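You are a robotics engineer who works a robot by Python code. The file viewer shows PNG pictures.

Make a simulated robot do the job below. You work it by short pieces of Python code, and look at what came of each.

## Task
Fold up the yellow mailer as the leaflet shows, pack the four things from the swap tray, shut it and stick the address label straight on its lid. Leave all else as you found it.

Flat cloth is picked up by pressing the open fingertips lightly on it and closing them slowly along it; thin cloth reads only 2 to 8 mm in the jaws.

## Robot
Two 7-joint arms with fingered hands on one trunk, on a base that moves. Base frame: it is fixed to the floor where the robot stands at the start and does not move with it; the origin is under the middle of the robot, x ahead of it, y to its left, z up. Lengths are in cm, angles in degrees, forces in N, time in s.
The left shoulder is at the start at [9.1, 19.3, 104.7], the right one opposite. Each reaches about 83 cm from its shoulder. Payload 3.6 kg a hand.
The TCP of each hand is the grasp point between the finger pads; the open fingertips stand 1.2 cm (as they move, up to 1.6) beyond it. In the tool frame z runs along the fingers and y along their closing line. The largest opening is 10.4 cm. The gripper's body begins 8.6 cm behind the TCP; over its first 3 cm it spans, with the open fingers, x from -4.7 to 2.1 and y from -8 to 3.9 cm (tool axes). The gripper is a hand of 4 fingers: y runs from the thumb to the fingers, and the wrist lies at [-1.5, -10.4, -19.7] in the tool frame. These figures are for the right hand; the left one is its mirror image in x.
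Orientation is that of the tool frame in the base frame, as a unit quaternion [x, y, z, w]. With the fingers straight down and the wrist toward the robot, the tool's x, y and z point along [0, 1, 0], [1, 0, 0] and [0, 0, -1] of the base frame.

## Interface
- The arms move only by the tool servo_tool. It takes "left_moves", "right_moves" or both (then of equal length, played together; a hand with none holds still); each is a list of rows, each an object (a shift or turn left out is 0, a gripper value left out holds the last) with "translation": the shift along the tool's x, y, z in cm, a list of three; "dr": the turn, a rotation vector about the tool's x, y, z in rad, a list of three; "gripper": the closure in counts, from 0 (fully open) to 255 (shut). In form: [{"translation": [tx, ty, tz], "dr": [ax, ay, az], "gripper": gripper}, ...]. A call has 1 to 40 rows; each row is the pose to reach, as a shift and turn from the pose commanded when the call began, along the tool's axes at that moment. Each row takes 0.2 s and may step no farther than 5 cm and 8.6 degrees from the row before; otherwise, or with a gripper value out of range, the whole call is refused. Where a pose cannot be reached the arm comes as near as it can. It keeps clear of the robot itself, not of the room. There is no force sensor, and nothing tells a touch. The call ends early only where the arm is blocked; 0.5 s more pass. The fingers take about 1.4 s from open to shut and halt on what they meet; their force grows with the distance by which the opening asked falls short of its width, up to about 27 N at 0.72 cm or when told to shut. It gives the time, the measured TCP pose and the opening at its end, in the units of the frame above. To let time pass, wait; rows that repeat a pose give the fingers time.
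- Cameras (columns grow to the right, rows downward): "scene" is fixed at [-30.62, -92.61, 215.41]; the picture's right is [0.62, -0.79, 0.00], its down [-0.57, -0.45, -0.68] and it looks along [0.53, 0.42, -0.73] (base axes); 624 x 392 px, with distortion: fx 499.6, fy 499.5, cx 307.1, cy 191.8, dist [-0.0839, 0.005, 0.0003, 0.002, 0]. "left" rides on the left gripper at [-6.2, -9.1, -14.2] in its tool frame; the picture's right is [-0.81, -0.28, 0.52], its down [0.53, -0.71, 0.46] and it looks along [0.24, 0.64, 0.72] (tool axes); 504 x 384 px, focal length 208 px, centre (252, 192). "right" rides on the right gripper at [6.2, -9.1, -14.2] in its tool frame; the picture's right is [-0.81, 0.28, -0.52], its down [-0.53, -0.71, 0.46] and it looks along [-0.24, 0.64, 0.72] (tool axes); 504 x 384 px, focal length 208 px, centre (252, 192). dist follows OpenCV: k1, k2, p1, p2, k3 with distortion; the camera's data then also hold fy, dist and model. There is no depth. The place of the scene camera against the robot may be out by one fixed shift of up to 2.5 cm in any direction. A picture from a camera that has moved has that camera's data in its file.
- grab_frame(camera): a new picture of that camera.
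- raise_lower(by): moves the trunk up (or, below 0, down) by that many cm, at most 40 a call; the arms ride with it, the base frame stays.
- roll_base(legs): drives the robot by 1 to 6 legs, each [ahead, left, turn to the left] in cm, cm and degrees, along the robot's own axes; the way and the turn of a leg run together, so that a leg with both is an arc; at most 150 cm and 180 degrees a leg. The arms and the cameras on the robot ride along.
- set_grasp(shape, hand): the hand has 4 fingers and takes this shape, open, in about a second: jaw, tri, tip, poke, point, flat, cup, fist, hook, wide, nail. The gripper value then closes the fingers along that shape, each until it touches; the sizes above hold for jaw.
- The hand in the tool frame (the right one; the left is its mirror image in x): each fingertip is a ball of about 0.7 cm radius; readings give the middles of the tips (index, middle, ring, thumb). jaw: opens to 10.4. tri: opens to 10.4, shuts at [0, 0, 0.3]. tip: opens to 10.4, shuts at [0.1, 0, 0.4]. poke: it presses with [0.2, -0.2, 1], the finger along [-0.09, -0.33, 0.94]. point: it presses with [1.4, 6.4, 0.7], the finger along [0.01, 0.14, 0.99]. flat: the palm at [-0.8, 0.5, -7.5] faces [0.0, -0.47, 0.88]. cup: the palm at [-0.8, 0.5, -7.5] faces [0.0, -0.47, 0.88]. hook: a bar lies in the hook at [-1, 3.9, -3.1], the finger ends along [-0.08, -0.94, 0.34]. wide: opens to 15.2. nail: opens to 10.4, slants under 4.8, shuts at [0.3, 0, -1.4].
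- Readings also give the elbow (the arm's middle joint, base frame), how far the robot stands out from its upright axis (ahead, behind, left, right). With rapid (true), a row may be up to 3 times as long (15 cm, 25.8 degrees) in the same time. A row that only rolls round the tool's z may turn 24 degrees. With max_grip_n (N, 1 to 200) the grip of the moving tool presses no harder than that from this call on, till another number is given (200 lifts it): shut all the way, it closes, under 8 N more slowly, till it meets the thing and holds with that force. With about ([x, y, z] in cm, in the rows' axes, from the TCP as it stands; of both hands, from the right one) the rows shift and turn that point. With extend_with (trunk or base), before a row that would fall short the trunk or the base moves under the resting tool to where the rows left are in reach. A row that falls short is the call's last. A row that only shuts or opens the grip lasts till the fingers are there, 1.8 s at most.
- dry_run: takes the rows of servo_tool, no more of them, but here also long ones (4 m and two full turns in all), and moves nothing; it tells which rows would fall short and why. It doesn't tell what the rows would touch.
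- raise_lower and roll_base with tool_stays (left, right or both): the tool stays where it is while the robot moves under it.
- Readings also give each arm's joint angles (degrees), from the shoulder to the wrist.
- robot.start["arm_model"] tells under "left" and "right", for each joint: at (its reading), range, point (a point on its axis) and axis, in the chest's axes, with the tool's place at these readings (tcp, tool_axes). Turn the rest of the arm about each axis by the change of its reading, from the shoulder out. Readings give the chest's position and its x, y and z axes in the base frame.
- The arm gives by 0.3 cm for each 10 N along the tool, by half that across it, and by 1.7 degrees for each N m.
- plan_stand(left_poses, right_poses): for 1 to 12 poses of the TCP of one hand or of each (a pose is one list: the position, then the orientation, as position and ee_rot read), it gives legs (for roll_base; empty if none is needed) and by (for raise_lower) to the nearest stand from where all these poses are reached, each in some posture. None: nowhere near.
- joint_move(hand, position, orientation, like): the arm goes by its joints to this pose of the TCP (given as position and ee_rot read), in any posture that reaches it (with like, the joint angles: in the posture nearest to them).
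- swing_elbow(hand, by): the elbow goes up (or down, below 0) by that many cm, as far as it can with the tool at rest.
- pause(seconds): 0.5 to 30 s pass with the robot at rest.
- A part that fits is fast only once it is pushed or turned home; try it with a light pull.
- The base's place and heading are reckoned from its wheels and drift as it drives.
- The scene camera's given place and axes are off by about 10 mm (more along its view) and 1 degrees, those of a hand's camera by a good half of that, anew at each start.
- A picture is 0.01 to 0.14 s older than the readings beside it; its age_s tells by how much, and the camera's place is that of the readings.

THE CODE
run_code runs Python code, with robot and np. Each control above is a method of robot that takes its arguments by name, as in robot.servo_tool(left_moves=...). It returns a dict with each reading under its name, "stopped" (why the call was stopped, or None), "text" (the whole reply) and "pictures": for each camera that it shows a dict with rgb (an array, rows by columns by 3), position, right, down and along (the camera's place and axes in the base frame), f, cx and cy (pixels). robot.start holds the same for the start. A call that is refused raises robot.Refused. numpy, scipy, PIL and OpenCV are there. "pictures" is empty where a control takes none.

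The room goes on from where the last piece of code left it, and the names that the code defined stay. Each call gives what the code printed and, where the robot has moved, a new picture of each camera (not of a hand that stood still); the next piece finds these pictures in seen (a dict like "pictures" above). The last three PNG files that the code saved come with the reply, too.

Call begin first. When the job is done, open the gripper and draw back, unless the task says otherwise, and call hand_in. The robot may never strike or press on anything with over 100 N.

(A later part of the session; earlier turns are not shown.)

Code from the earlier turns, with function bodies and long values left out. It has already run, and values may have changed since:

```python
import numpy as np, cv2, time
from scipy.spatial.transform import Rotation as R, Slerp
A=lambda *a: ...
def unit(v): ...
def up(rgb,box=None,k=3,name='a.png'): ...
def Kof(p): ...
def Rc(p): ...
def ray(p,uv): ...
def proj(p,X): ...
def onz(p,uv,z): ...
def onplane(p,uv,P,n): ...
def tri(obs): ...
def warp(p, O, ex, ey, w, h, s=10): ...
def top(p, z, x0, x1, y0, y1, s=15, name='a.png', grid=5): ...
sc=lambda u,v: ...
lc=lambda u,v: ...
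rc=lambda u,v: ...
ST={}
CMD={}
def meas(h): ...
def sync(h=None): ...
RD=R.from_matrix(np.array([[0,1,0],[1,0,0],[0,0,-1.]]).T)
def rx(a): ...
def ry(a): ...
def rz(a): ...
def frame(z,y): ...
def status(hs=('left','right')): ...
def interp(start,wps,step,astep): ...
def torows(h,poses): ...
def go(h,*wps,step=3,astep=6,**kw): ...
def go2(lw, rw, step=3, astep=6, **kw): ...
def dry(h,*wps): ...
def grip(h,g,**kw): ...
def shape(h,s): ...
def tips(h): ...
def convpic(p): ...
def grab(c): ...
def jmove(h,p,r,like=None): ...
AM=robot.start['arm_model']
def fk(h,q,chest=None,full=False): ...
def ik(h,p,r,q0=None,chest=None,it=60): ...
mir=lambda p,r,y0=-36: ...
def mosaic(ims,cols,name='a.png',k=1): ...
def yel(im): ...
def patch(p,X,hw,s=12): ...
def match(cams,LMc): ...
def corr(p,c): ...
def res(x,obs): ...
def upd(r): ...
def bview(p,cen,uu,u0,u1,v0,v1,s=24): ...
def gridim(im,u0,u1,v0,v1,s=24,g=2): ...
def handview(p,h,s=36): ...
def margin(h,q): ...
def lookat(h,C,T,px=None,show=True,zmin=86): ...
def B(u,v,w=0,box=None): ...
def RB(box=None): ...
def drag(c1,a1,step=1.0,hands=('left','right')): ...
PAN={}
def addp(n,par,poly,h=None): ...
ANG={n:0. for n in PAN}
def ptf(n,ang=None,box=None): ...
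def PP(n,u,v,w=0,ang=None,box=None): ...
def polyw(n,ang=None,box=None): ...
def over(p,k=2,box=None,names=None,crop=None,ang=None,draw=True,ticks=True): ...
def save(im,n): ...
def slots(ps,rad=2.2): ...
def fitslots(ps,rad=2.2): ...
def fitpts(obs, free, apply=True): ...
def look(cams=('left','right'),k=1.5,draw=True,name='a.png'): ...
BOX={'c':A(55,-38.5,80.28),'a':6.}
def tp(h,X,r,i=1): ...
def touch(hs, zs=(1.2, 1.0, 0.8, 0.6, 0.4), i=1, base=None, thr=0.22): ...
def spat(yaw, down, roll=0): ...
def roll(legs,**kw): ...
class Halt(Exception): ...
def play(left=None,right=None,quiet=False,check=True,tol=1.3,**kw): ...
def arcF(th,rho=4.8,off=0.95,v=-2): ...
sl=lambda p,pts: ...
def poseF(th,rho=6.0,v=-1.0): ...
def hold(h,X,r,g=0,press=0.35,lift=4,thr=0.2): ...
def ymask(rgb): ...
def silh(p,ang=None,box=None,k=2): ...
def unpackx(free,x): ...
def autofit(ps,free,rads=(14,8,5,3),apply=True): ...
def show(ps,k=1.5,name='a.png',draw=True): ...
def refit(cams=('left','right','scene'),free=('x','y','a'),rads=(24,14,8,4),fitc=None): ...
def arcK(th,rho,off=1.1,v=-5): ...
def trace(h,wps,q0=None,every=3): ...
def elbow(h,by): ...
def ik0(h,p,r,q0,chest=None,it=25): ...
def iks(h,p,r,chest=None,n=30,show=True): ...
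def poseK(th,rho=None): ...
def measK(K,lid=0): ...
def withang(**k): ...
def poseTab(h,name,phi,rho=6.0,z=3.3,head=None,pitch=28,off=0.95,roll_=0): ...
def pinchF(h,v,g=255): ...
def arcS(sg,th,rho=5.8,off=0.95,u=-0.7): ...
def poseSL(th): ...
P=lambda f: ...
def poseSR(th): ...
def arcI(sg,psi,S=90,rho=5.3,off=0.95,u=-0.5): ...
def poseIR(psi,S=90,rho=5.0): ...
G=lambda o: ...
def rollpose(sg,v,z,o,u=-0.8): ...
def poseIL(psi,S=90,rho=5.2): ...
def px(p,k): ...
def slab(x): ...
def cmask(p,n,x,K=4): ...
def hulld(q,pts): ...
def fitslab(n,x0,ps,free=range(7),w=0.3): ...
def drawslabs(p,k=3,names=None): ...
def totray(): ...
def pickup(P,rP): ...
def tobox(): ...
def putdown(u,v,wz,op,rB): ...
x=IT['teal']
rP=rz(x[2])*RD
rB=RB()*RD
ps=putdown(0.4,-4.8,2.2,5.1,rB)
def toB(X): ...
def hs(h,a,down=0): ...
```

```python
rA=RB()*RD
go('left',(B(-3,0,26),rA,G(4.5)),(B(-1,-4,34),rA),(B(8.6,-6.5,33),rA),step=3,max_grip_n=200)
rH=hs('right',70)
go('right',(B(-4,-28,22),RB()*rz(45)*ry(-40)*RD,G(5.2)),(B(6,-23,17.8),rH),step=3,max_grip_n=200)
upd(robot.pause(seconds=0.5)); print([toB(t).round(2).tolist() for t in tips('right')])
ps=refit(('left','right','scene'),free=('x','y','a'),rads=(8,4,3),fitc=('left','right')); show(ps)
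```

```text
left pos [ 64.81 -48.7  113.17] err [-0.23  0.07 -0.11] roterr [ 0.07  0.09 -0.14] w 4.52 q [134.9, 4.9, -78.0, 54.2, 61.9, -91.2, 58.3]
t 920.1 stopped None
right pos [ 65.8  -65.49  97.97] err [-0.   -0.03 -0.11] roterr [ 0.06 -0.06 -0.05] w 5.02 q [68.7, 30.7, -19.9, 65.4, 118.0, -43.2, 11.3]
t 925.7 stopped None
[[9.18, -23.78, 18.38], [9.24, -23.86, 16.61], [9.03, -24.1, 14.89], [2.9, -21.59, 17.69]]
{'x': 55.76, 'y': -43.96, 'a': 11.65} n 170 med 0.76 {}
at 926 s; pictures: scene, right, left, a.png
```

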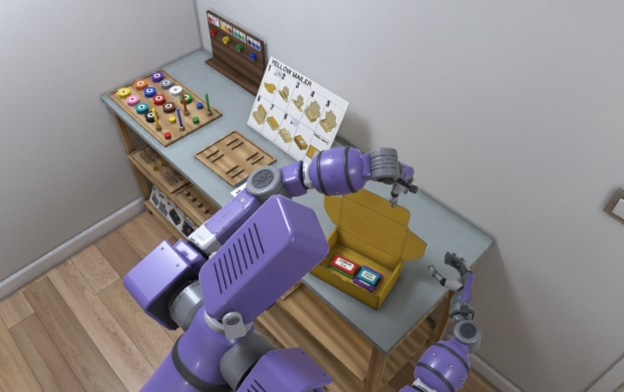

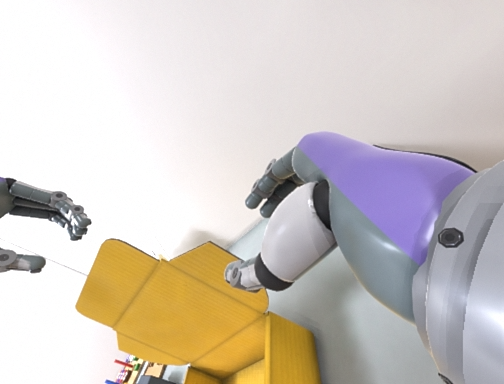

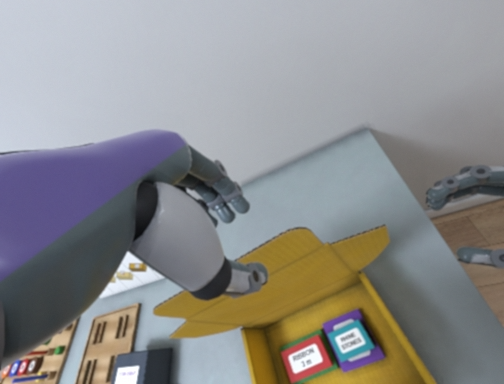

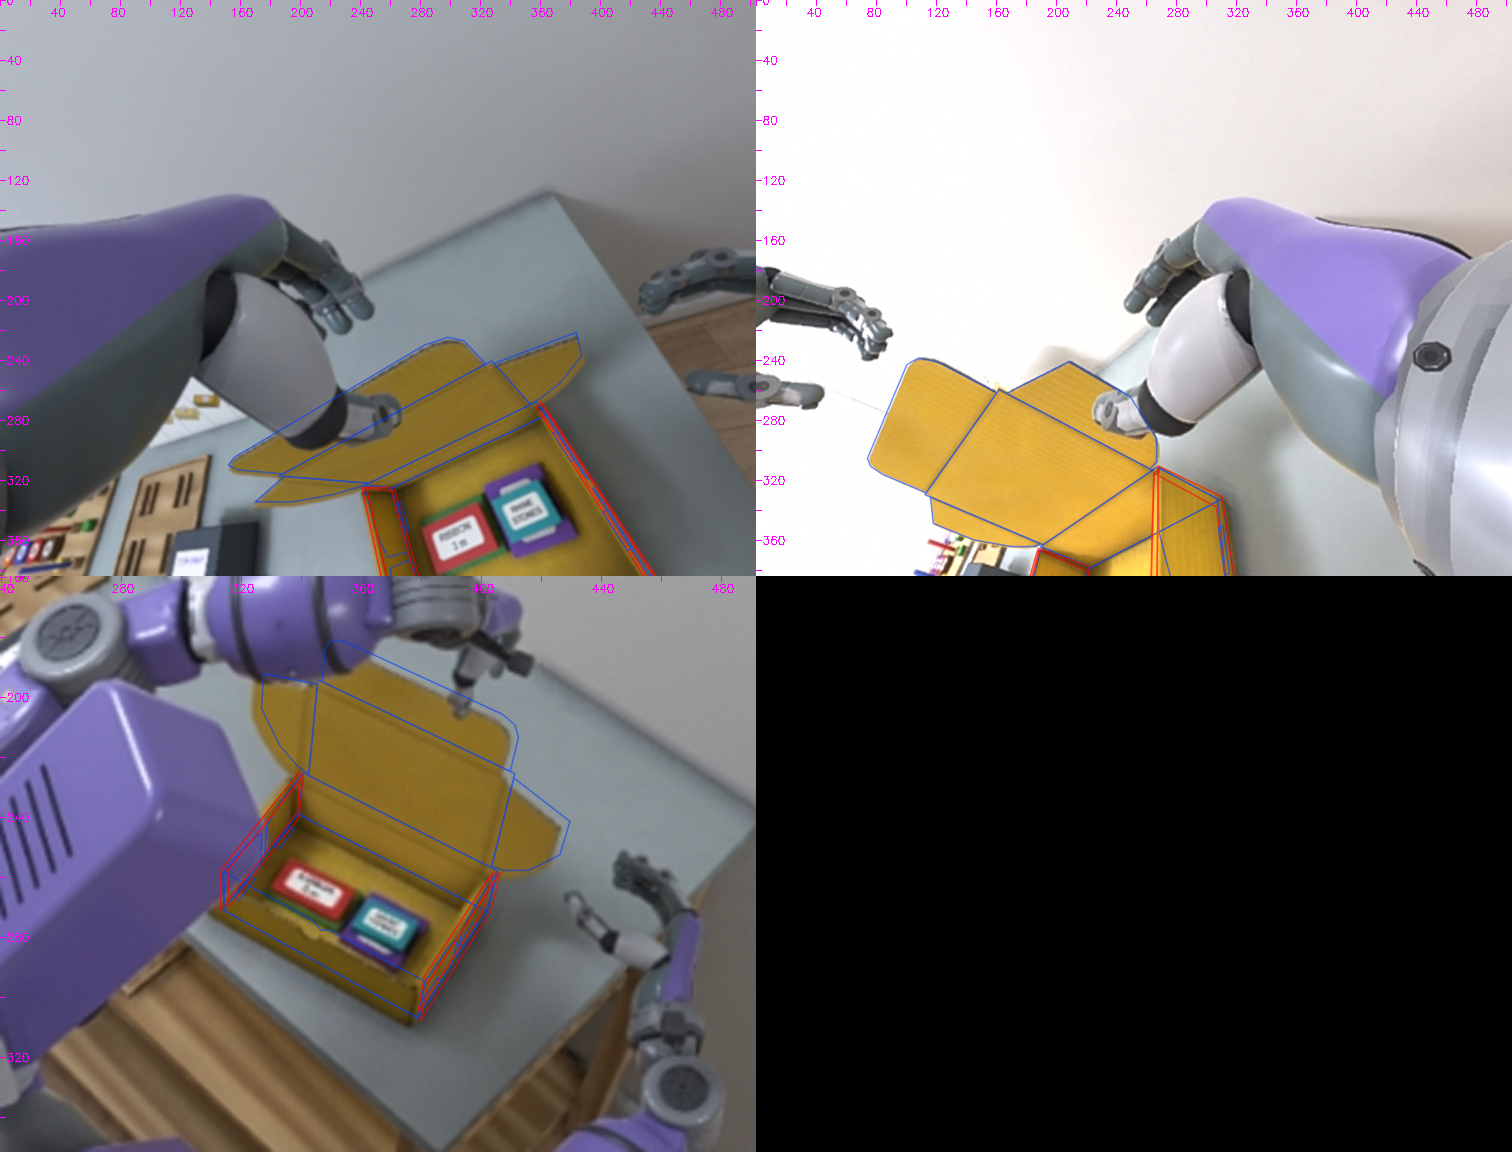

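```python
autofit(ps[:2],['x','y','a','lid'],rads=(6,4,3))
if 'grab0' not in globals(): grab0=grab
SOFF={'R':R.identity(),'t':np.zeros(3)}
def fixscene(p):
    p=dict(p); p['position']=SOFF['R'].apply(p['position'])+SOFF['t']
    for k in ('right','down','along'): p[k]=SOFF['R'].apply(p[k])
    return p
def grab(c):
    p=grab0(c); return fixscene(p) if c=='scene' else p
def regscene():
    p=grab('scene'); b0=dict(BOX); b0['c']=BOX['c'].copy()
    autofit([p],['x','y','a'],rads=(14,8,5,3)); b1=dict(BOX); BOX.update(b0)
    d=rz(b0['a']-b1['a']); t=b0['c']-d.apply(b1['c'])
    SOFF['t']=d.apply(SOFF['t'])+t; SOFF['R']=d*SOFF['R']; print('scene shift',(b0['c']-b1['c']).round(2),round(b0['a']-b1['a'],2))
regscene()
cr=toB(PP('lid',29.85,-6.5,0)); print('crease',cr)
rA=RB()*RD
go('left',(B(cr[0]+0.1,-6.5,31),rA),(B(cr[0]+0.1,-6.5,22.0),rA),step=1.5)
print([toB(t).round(2).tolist() for t in tips('left')])
ps=[grab(c) for c in ('left','right','scene')]; show(ps)
```

```text
{'x': 55.76, 'y': -44.01, 'a': 11.37, 'lid': 1.04} n 178 med 0.89 {'lid': 1}
{'x': 54.53, 'y': -43.85, 'a': 11.51} n 147 med 0.23 {}
scene shift [ 1.23 -0.16  0.  ] -0.14
crease [ 8.16 -6.5  22.19]
left pos [ 65.09 -48.61 102.25] err [-0.05  0.15 -0.03] roterr [ 0.05 -0.32 -0.03] w 4.52 q [124.4, 9.6, -83.8, 65.2, 56.8, -84.2, 67.8]
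t 928.2 stopped None
[[11.26, -6.95, 21.59], [11.21, -5.31, 21.63], [11.22, -3.59, 22.0], [5.25, -6.35, 21.65]]
at 928 s; pictures: scene, left, a.png
```

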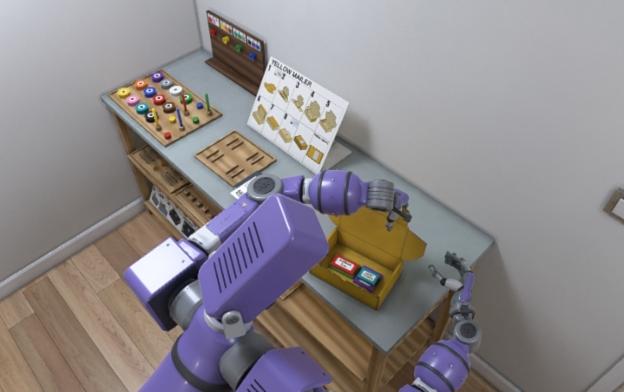

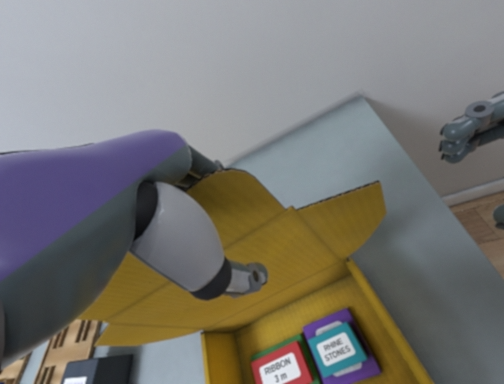

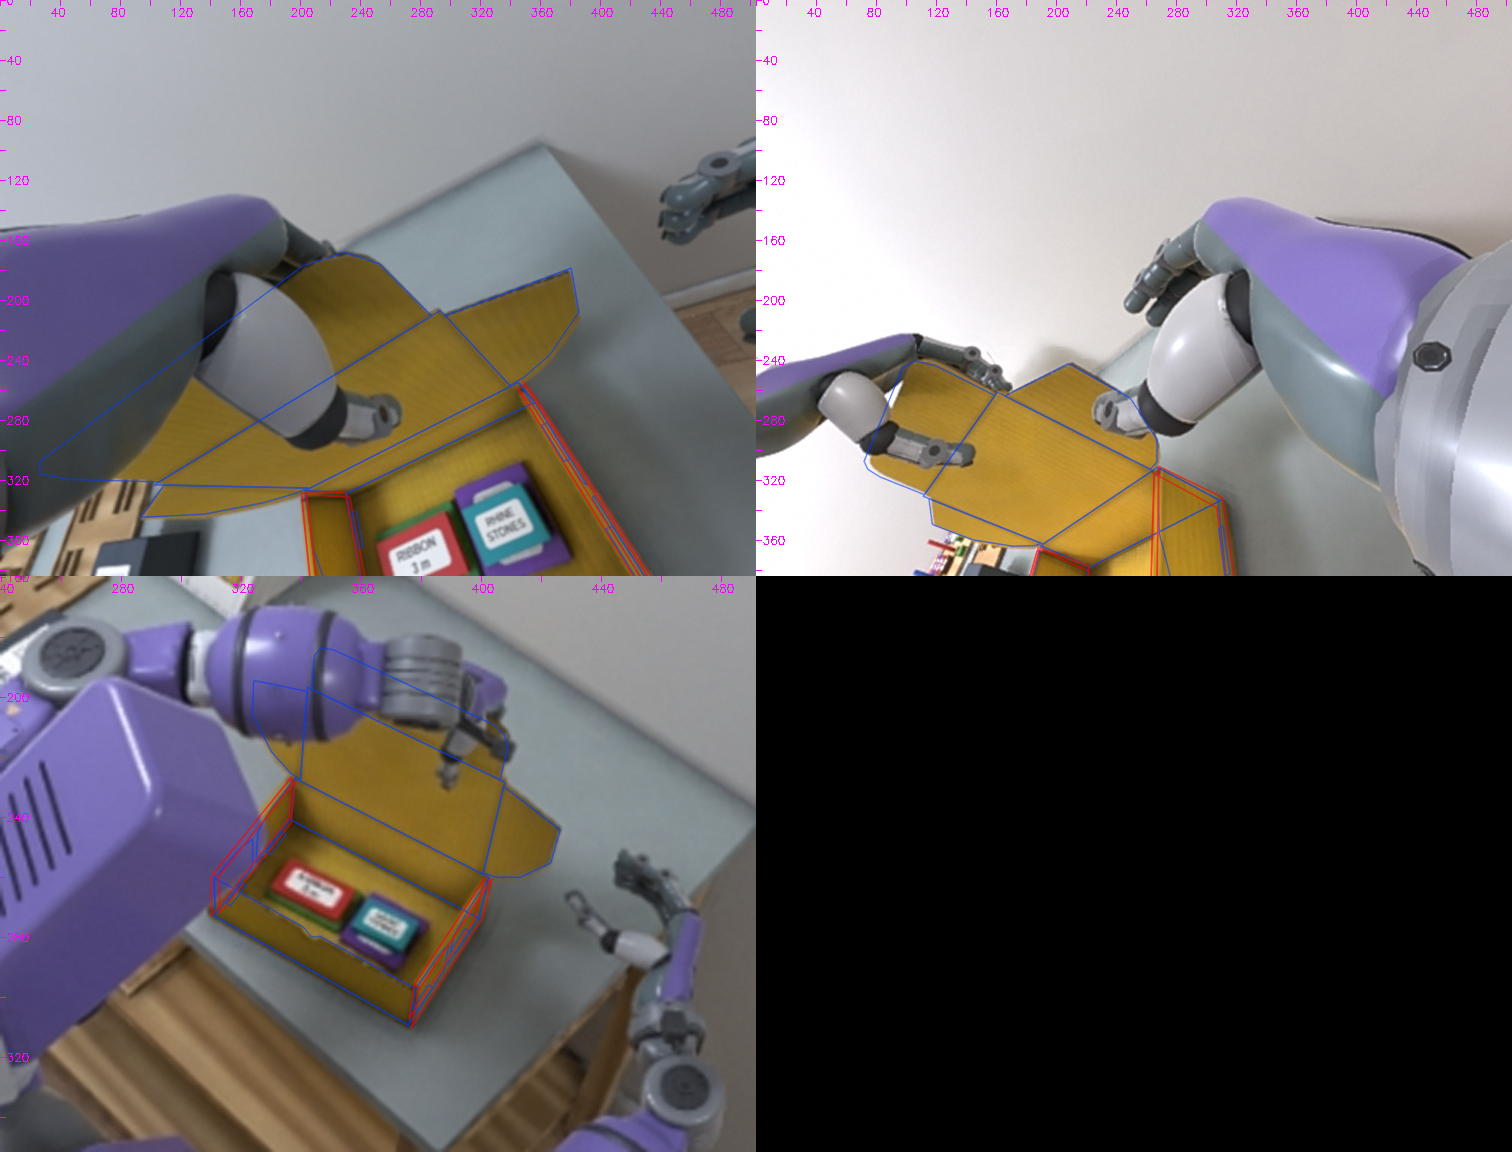

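```python
go('left',(B(8.5,-6.5,22.0),rA),quiet=True)
grip('left',255); upd(robot.pause(seconds=0.5)); print([toB(t).round(2).tolist() for t in tips('left')])
p0=meas('left')[0].copy()
go('left',(CMD['left'][0]-A(0,0,0.5),None),step=0.25); print('moved',meas('left')[0]-p0,[toB(t).round(2).tolist() for t in tips('left')])
def earpose(h,th,d=4.8,off=0.85,w=16.7,head=None):
    s=-1 if h=='right' else 1; n='ER' if h=='right' else 'EL'
    c=toB(PP('lid',7.65+16.7,s*11,0)); t=np.radians(th)
    X=A(c[0]-d*np.sin(t)+off*np.cos(t), s*(11+d*np.cos(t)+off*np.sin(t)), w)
    if head is None: head=70-15*np.clip(th/118,0,1)
    return tp(h,B(*X),hs(h,head))
go('right',earpose('right',0,d=9,off=2.2),earpose('right',0,off=2.0),step=1.5)
print([toB(t).round(2).tolist() for t in tips('right')])
ps=[grab(c) for c in ('left','right','scene')]; show(ps)
```

```text
left pos [ 65.32 -48.38 102.16] err [-0.05  0.33 -0.12] roterr [ 0.21 -0.29 -0.03] w 0.01 q [124.3, 9.5, -83.7, 64.7, 56.8, -83.9, 67.4]
t 931.1 stopped None
[[8.79, -6.78, 21.47], [8.78, -5.05, 21.58], [8.77, -3.41, 21.78], [7.6, -6.19, 21.59]]
left pos [ 65.25 -48.55 102.06] err [-0.12  0.16  0.28] roterr [ 0.08 -0.48 -0.03] w 0.01 q [124.2, 9.6, -83.7, 65.1, 56.5, -83.9, 67.8]
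t 932.3 stopped None
moved [-0.07 -0.16 -0.1 ] [[8.69, -6.92, 21.38], [8.68, -5.19, 21.48], [8.67, -3.55, 21.68], [7.5, -6.33, 21.49]]
right pos [ 65.19 -57.28  97.89] err [-0.19  0.06 -0.18] roterr [-0.12 -0.11  0.19] w 5.02 q [67.7, 27.7, -27.6, 74.3, 111.6, -31.3, 19.0]
t 934.1 stopped None
[[9.84, -15.62, 18.3], [9.9, -15.69, 16.53], [9.69, -15.94, 14.81], [3.55, -13.45, 17.61]]
at 934 s; pictures: scene, right, left, a.png
```

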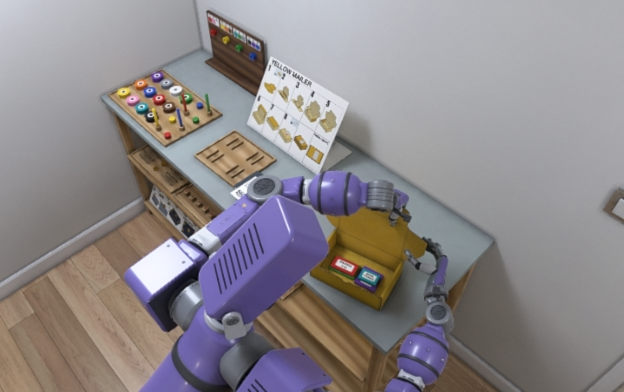

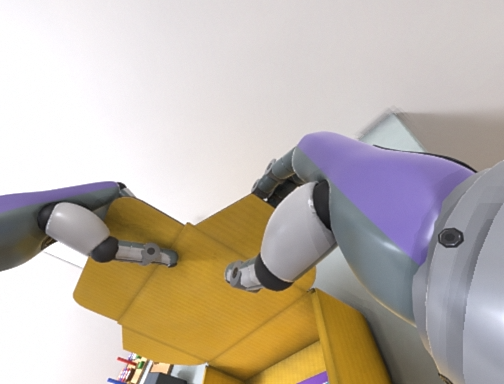

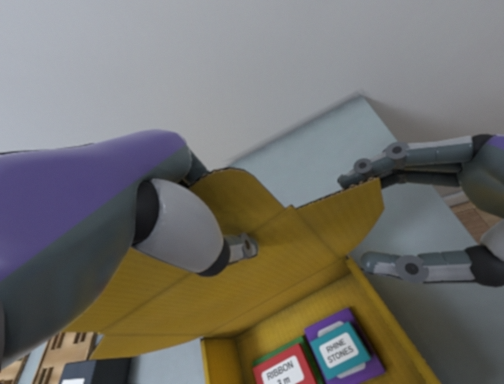

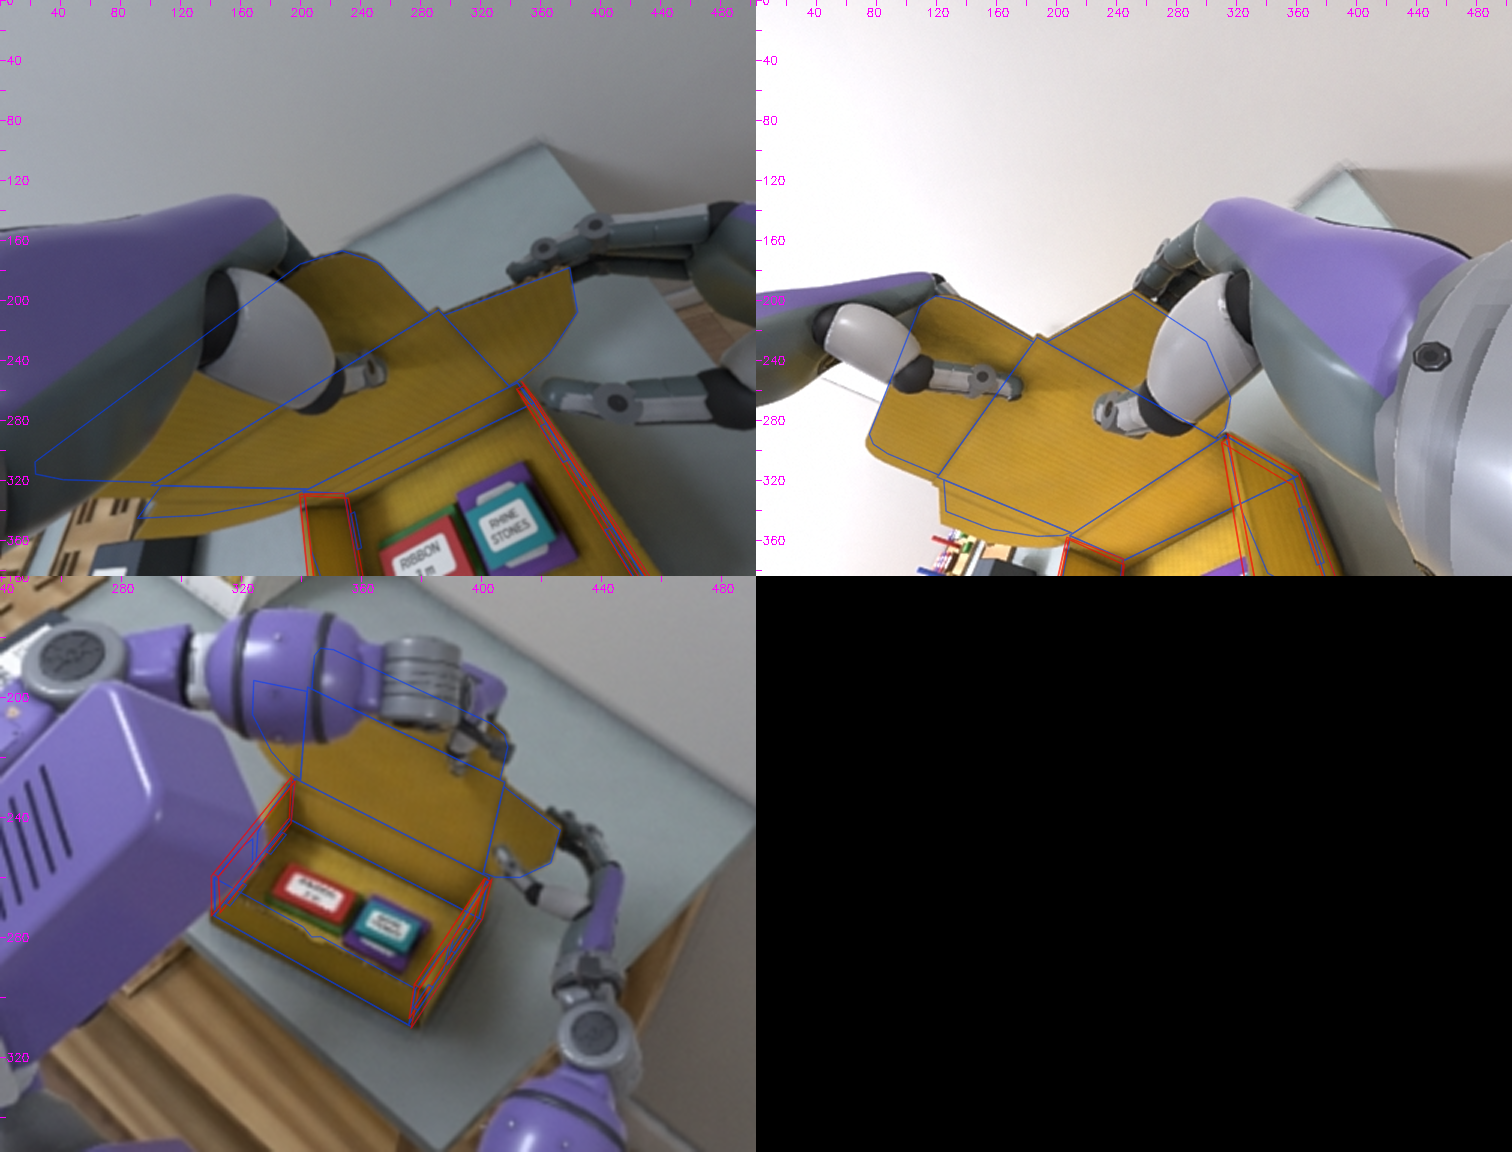

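```python
autofit(ps,['x','y','a','lid'],rads=(10,6,4,3))
play(right=[earpose('right',0,off=o) for o in (1.6,1.2)]+[earpose('right',t) for t in np.arange(0,56,5)])
ANG['ER']=55
ps=[grab(c) for c in ('left','right','scene')]; autofit(ps,['x','y','a','lid','ER'],rads=(10,6,4,3)); show(ps); status()
```

```text
{'x': 55.47, 'y': -44.61, 'a': 13.56, 'lid': 1.11} n 245 med 0.44 {'lid': 3}
right pos [ 60.15 -57.06  97.98] err [ 0.14  0.05 -0.09] roterr [-0.02 -0.34  0.01] w 5.11 q [60.8, 39.8, -36.2, 94.6, 101.9, -13.1, 37.7]
t 937.3 stopped None
{'x': 55.51, 'y': -44.5, 'a': 13.53, 'lid': 1.25, 'ER': 55.51} n 238 med 0.49 {'lid': 6, 'ER': 23}
left pos [ 65.24 -48.66 102.19] err [-0.13  0.05  0.41] roterr [-0.04 -0.25 -0.03] w 0.01 q [124.6, 9.6, -83.5, 65.2, 56.7, -84.3, 67.6]
right pos [ 60.15 -57.06  97.98] err [ 0.14  0.05 -0.09] roterr [-0.02 -0.34  0.01] w 5.11 q [60.8, 39.8, -36.2, 94.6, 101.9, -13.1, 37.7]
t 937.3 stopped None
at 937 s; pictures: scene, right, a.png
```

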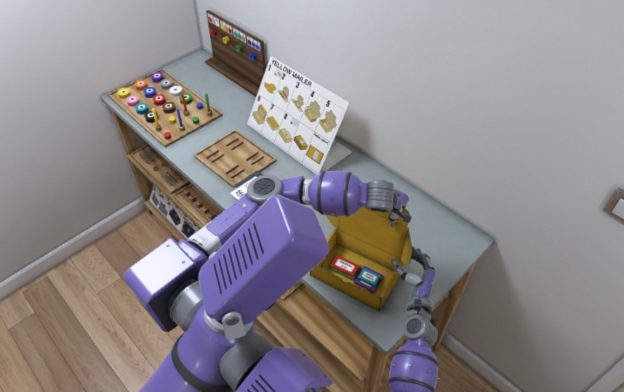

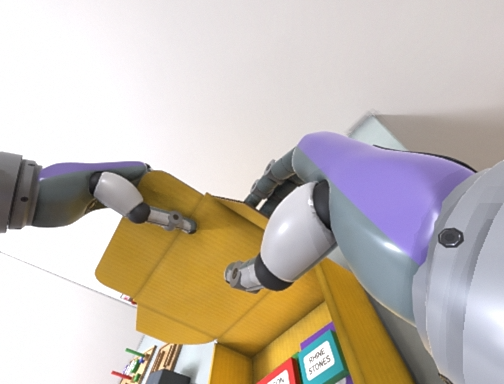

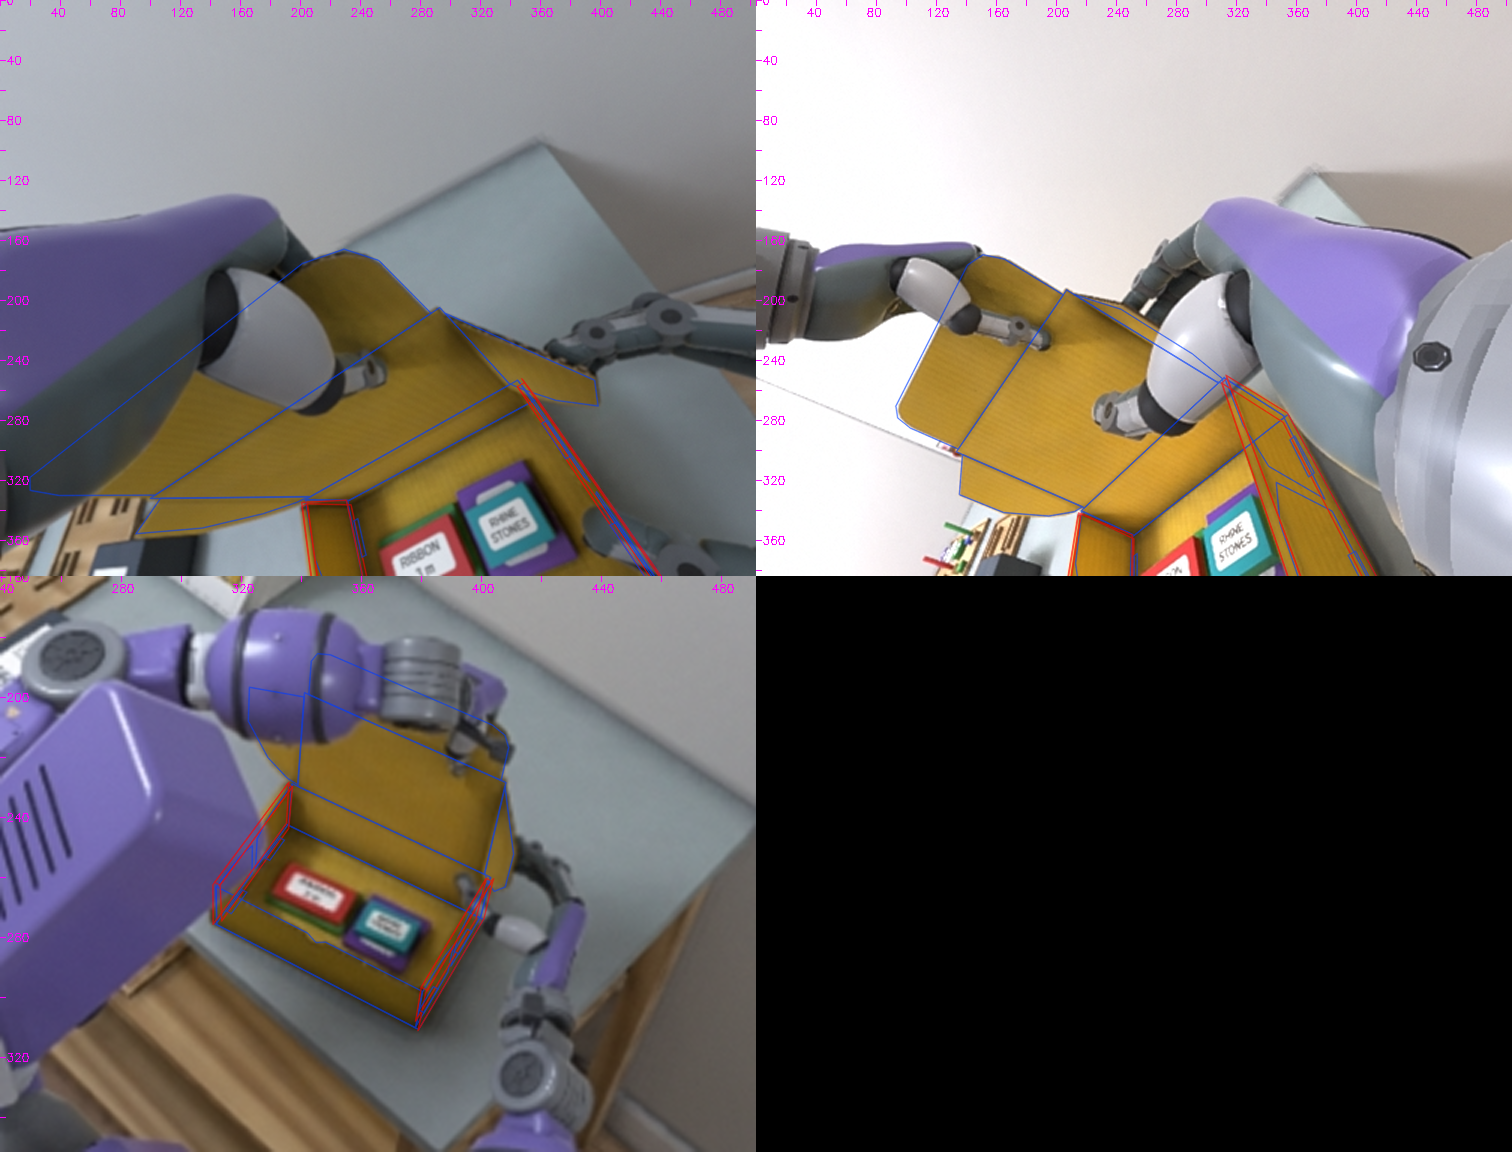

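```python
play(right=[earpose('right',t) for t in list(np.arange(60,114,5))+[114]])
upd(robot.pause(seconds=8)); ANG['ER']=114
ps=[grab(c) for c in ('left','right','scene')]; autofit(ps,['x','y','a','lid'],rads=(6,4,3)); show(ps,name='b.png')
play(right=[earpose('right',t) for t in np.arange(108,64,-6)])
ANG['ER']=88
ps=[grab(c) for c in ('left','right','scene')]; show(ps)
```

```text
right pos [ 57.84 -52.46  98.  ] err [-0.03  0.06 -0.08] roterr [-0.16  0.08 -0.15] w 5.22 q [47.6, 22.6, -21.6, 106.6, 41.8, -23.8, 78.6]
t 940.1 stopped None
{'x': 55.47, 'y': -44.52, 'a': 14.38, 'lid': -0.72} n 203 med 0.71 {'lid': 19}
right pos [ 59.89 -56.3   97.92] err [ 0.05  0.09 -0.14] roterr [ 0.05 -0.18 -0.17] w 5.15 q [75.9, 48.8, -62.0, 95.7, 72.3, 4.5, 79.8]
t 950.2 stopped None
at 950 s; pictures: scene, right, b.png, a.png
```

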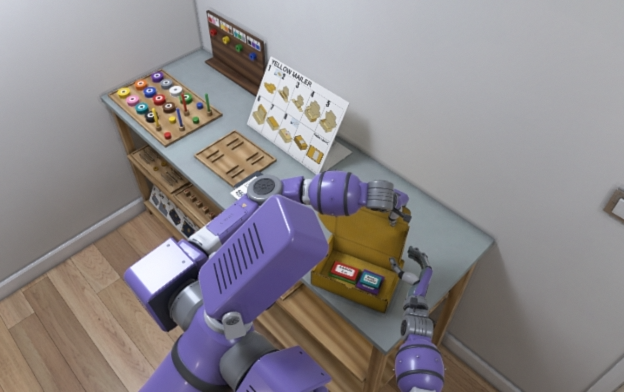

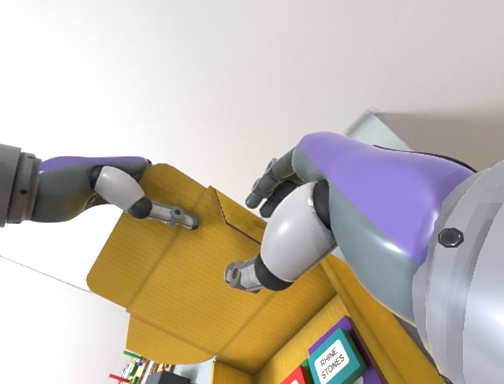

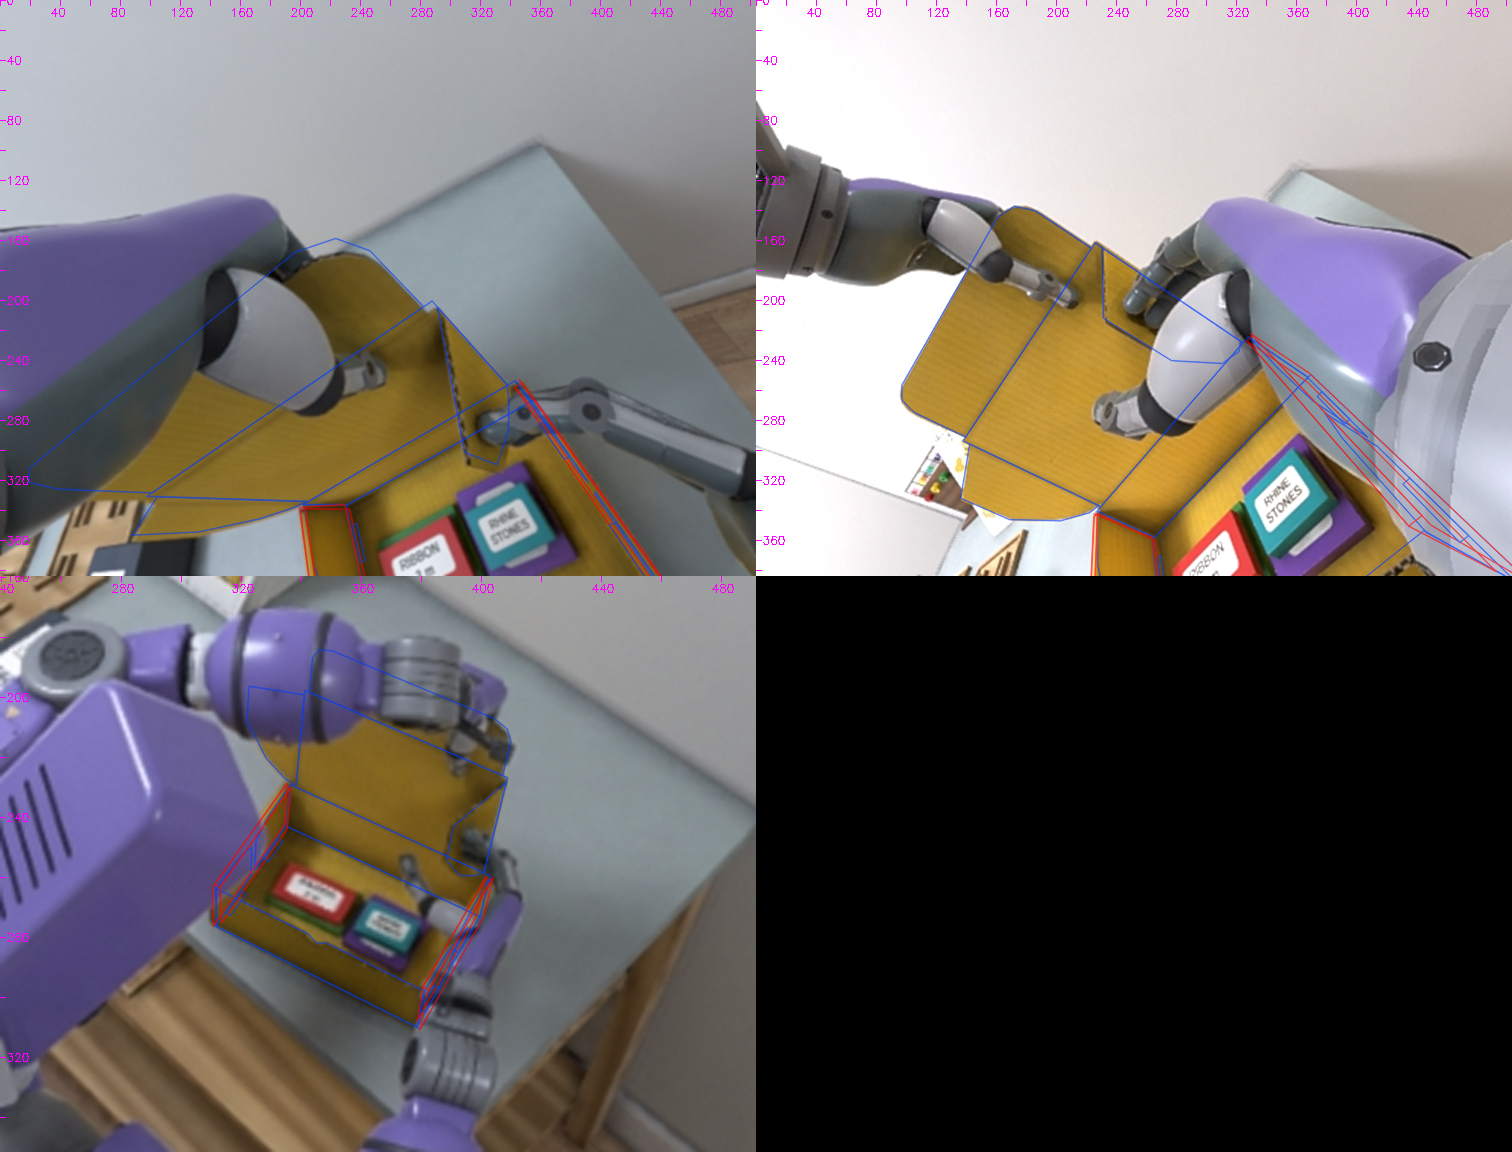

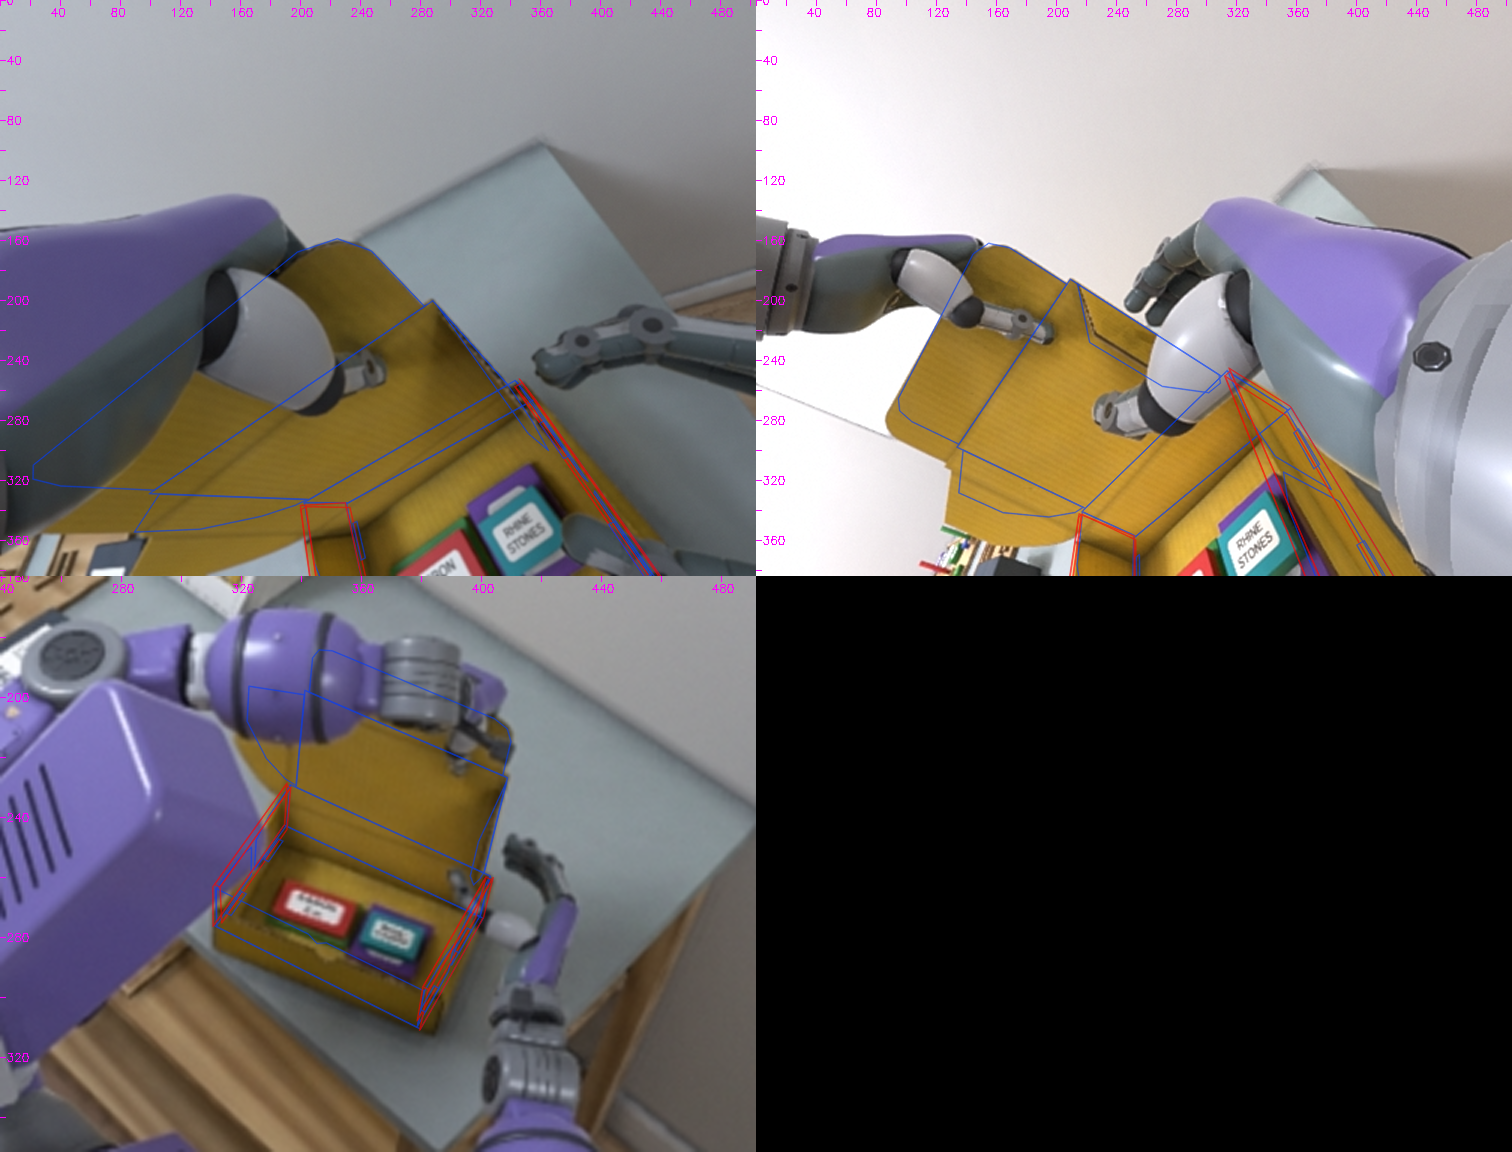

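```python
status(); print(ST['chest position'], ST['chest axes'][0])
BOX['a']+=6; BOX['c']+=A(-0.8,-1.0,0)
autofit(ps,['x','y','a','lid'],rads=(24,14,8,4)); autofit(ps,['x','y','a','lid','ER','tuck'],rads=(6,4,3)); show(ps)
print([toB(t).round(2).tolist() for t in tips('left')])
```

```text
left pos [ 65.06 -48.65 102.1 ] err [-0.31  0.06  0.32] roterr [-0.11 -0.35 -0.03] w 0.01 q [124.4, 9.7, -83.5, 65.2, 56.6, -84.1, 67.7]
right pos [ 59.89 -56.3   97.92] err [ 0.05  0.09 -0.14] roterr [ 0.05 -0.18 -0.17] w 5.15 q [75.9, 48.8, -62.0, 95.7, 72.3, 4.5, 79.8]
t 950.2 stopped None
[  3.48 -47.61 115.62] [ 0.87 -0.02 -0.5 ]
{'x': 54.58, 'y': -45.74, 'a': 21.21, 'lid': -2.7} n 322 med 0.71 {'lid': 27}
{'x': 54.56, 'y': -45.74, 'a': 21.06, 'lid': -2.2, 'ER': 90.9, 'tuck': -4.61} n 287 med 0.57 {'lid': 24, 'ER': 31, 'tuck': 26}
[[8.92, -7.07, 21.38], [9.2, -5.48, 21.53], [9.17, -3.73, 21.99], [7.81, -6.34, 21.65]]
at 950 s; pictures: a.png
```

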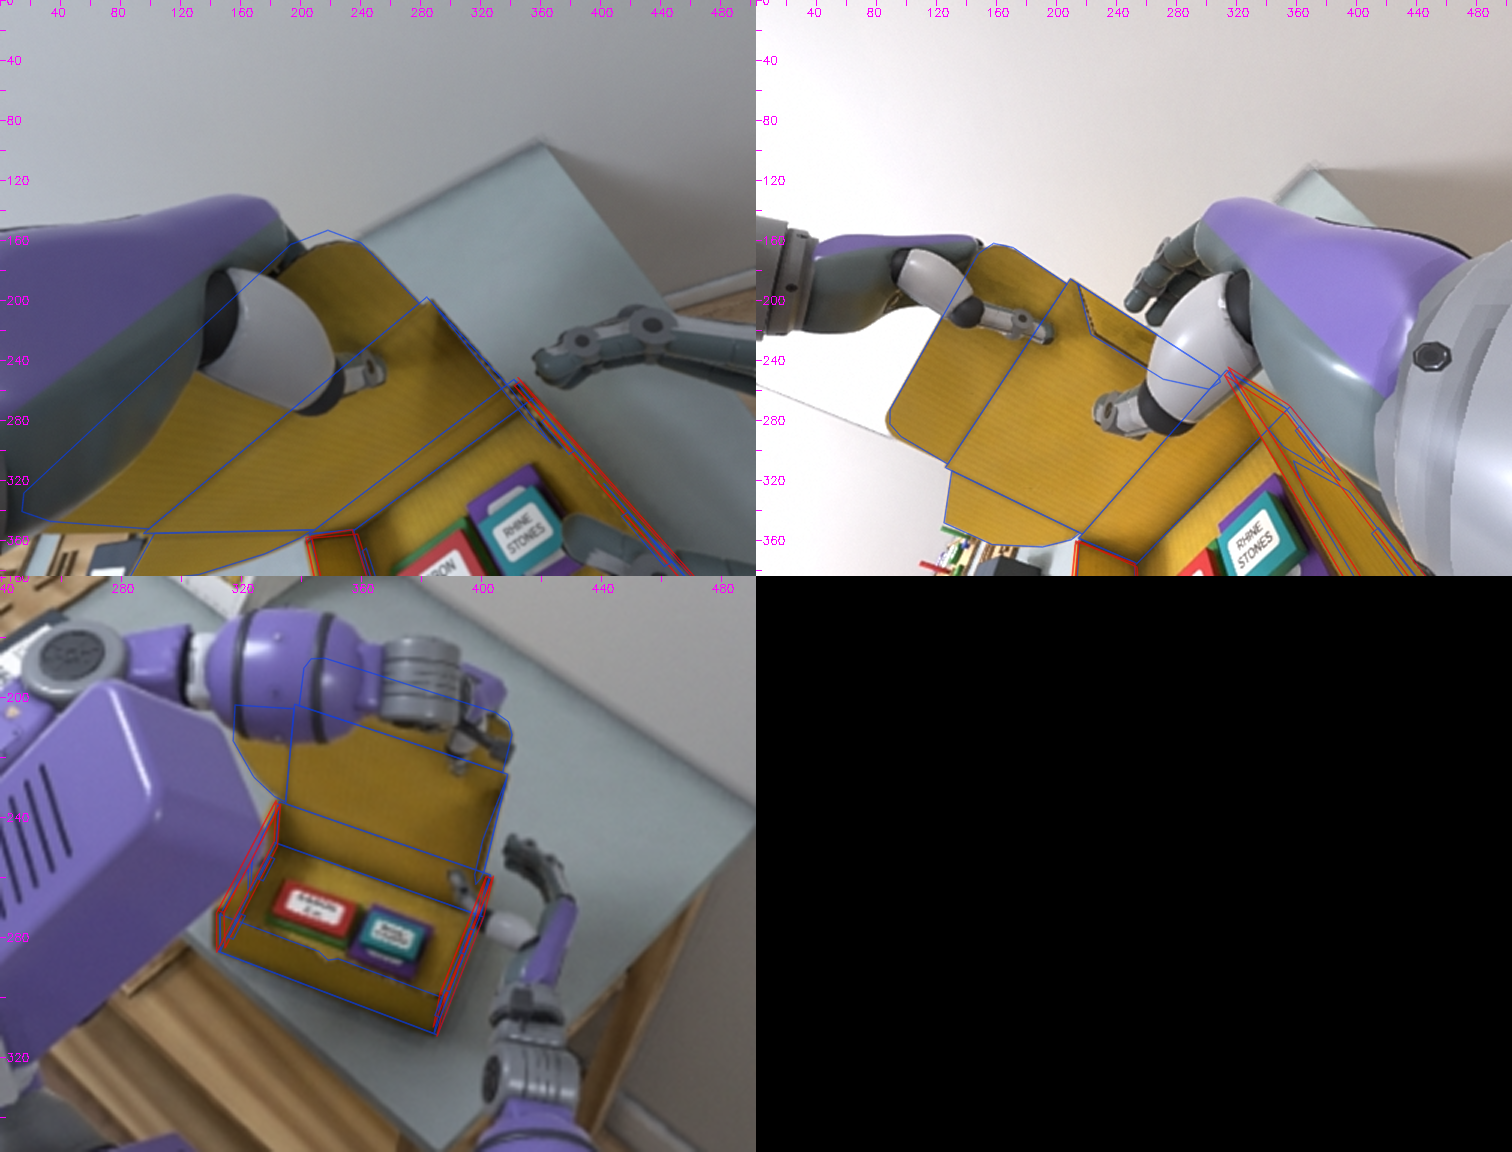

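```python
p,r=CMD['right']
go('right',(p+RB().apply((-1.5,-9,0)),r),step=2,quiet=True)
go('left',(CMD['left'][0]+A(0,0,0.45),None),quiet=True)
grip('left',G(4.5))
go('left',(CMD['left'][0]+A(0,0,11),None),((52,-24,112),rz(-15)*RD),((46,-20,106),rz(-30)*ry(-20)*RD),step=3)
go('right',(B(-3,-26,24),RB()*rz(40)*ry(-40)*RD,G(4.5)),(B(-3,-16,34),RB()*rz(15)*RD),(B(0,2,34),RB()*RD),step=3)
ps=[grab(c) for c in ('left','right','scene')]; autofit(ps,['x','y','a','lid','ER'],rads=(14,8,4,3)); show(ps)
```

```text
left pos [ 65.25 -48.55 102.13] err [-0.12  0.16 -0.1 ] roterr [ 0.12 -0.23 -0.03] w 4.43 q [124.6, 9.5, -83.4, 64.9, 56.7, -84.4, 67.5]
t 954.6 stopped None
left pos [ 45.89 -19.91 106.06] err [-0.11  0.09  0.06] roterr [ 0.01 -0.12 -0.07] w 4.44 q [107.7, 94.0, -64.7, 125.0, 94.2, -43.0, 4.6]
t 958.8 stopped None
Traceback (most recent call last):
  File "code119", line 6, in <module>
    go('right',(B(-3,-26,24),RB()*rz(40)*ry(-40)*RD,G(4.5)),(B(-3,-16,34),RB()*rz(15)*RD),(B(0,2,34),RB()*RD),step=3)
    ~~^^^^^^^^^^^^^^^^^^^^^^^^^^^^^^^^^^^^^^^^^^^^^^^^^^^^^^^^^^^^^^^^^^^^^^^^^^^^^^^^^^^^^^^^^^^^^^^^^^^^^^^^^^^^^^^
  File "code26", line 12, in play
    if 'every row is in reach' not in d['text'] or 'short' in d['text']: raise Halt('DRY (of %d rows): '%n+d['text'])
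                                                                         ^^^^^^^^^^^^^^^^^^^^^^^^^^^^^^^^^^^^^^^^^^^^
Halt: DRY (of 31 rows): right hand would fall short: row 25, 26, 27, 28, 29, 30, 31 (row 25: joint 1, 7 at its end (1 is at the shoulder); short by 2.3 cm and 2.0 degrees; another posture of the arm reaches the last pose; with extend_with the robot looks for a place from which the rows are in reach)
right fingertips at the last pose, as now bent (base frame): [[51.0, -48.9, 113.9], [51.4, -50.5, 113.9], [51.9, -52.1, 114.2], [44.6, -51.1, 114.0]]
at 959 s; pictures: scene, right, left
```

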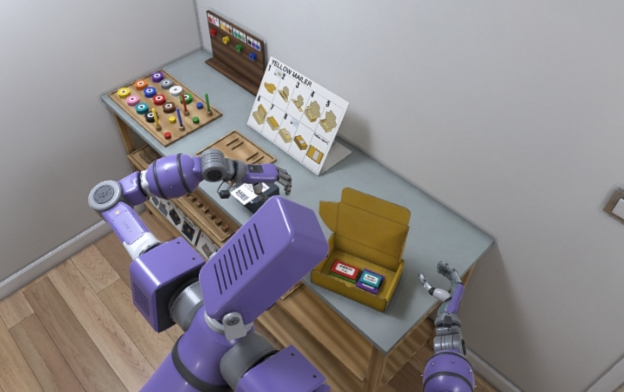

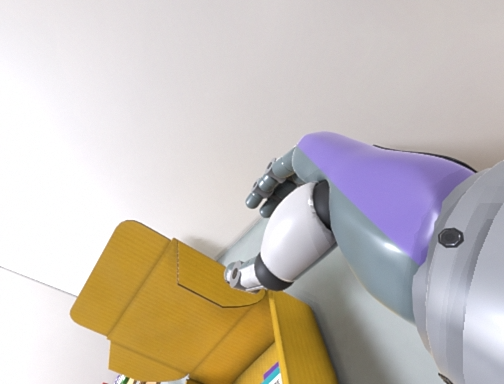

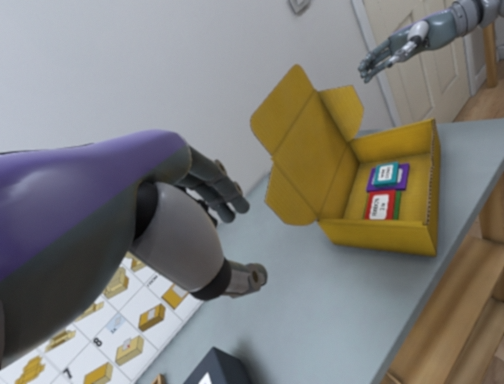

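```python
status()
elbow('right',-14); elbow('left',-14); status()
ps=[grab(c) for c in ('left','right','scene')]; autofit(ps,['x','y','a','lid','ER'],rads=(14,8,4,3)); show(ps)
```

```text
left pos [ 45.89 -19.91 106.06] err [-0.11  0.09  0.06] roterr [ 0.01 -0.12 -0.07] w 4.44 q [107.7, 94.0, -64.7, 125.0, 94.2, -43.0, 4.6]
right pos [ 61.78 -65.36  97.88] err [ 0.11 -0.03 -0.18] roterr [-0.12 -0.11 -0.1 ] w 5.15 q [98.7, 57.5, -92.5, 85.2, 52.8, 23.6, 115.0]
t 958.8 stopped None
elbow [ 19.4  -90.2   99.03] [69.1, 50.8, -47.2, 84.7, -19.1, 17.5, 169.5] None [-0.03 -0.04 -0.32]
elbow [  7.73   2.99 113.86] [134.7, 93.4, -89.1, 124.9, 93.8, -46.0, 5.0] None [-0.05  0.04 -0.23]
left pos [ 45.95 -19.96 105.77] err [-0.05  0.04 -0.23] roterr [-0.06 -0.01  0.01] w 4.44 q [134.7, 93.4, -89.1, 124.9, 93.8, -46.0, 5.0]
right pos [ 61.64 -65.36  97.71] err [-0.03 -0.03 -0.35] roterr [-0.01 -0.11  0.01] w 5.15 q [69.8, 51.4, -46.5, 86.0, -22.0, 17.0, 172.8]
t 962.5 stopped None
{'x': 54.62, 'y': -45.35, 'a': 19.22, 'lid': -1.43, 'ER': 92.44} n 356 med 0.66 {'lid': 18, 'ER': 30}
at 963 s; pictures: scene, a.png
```

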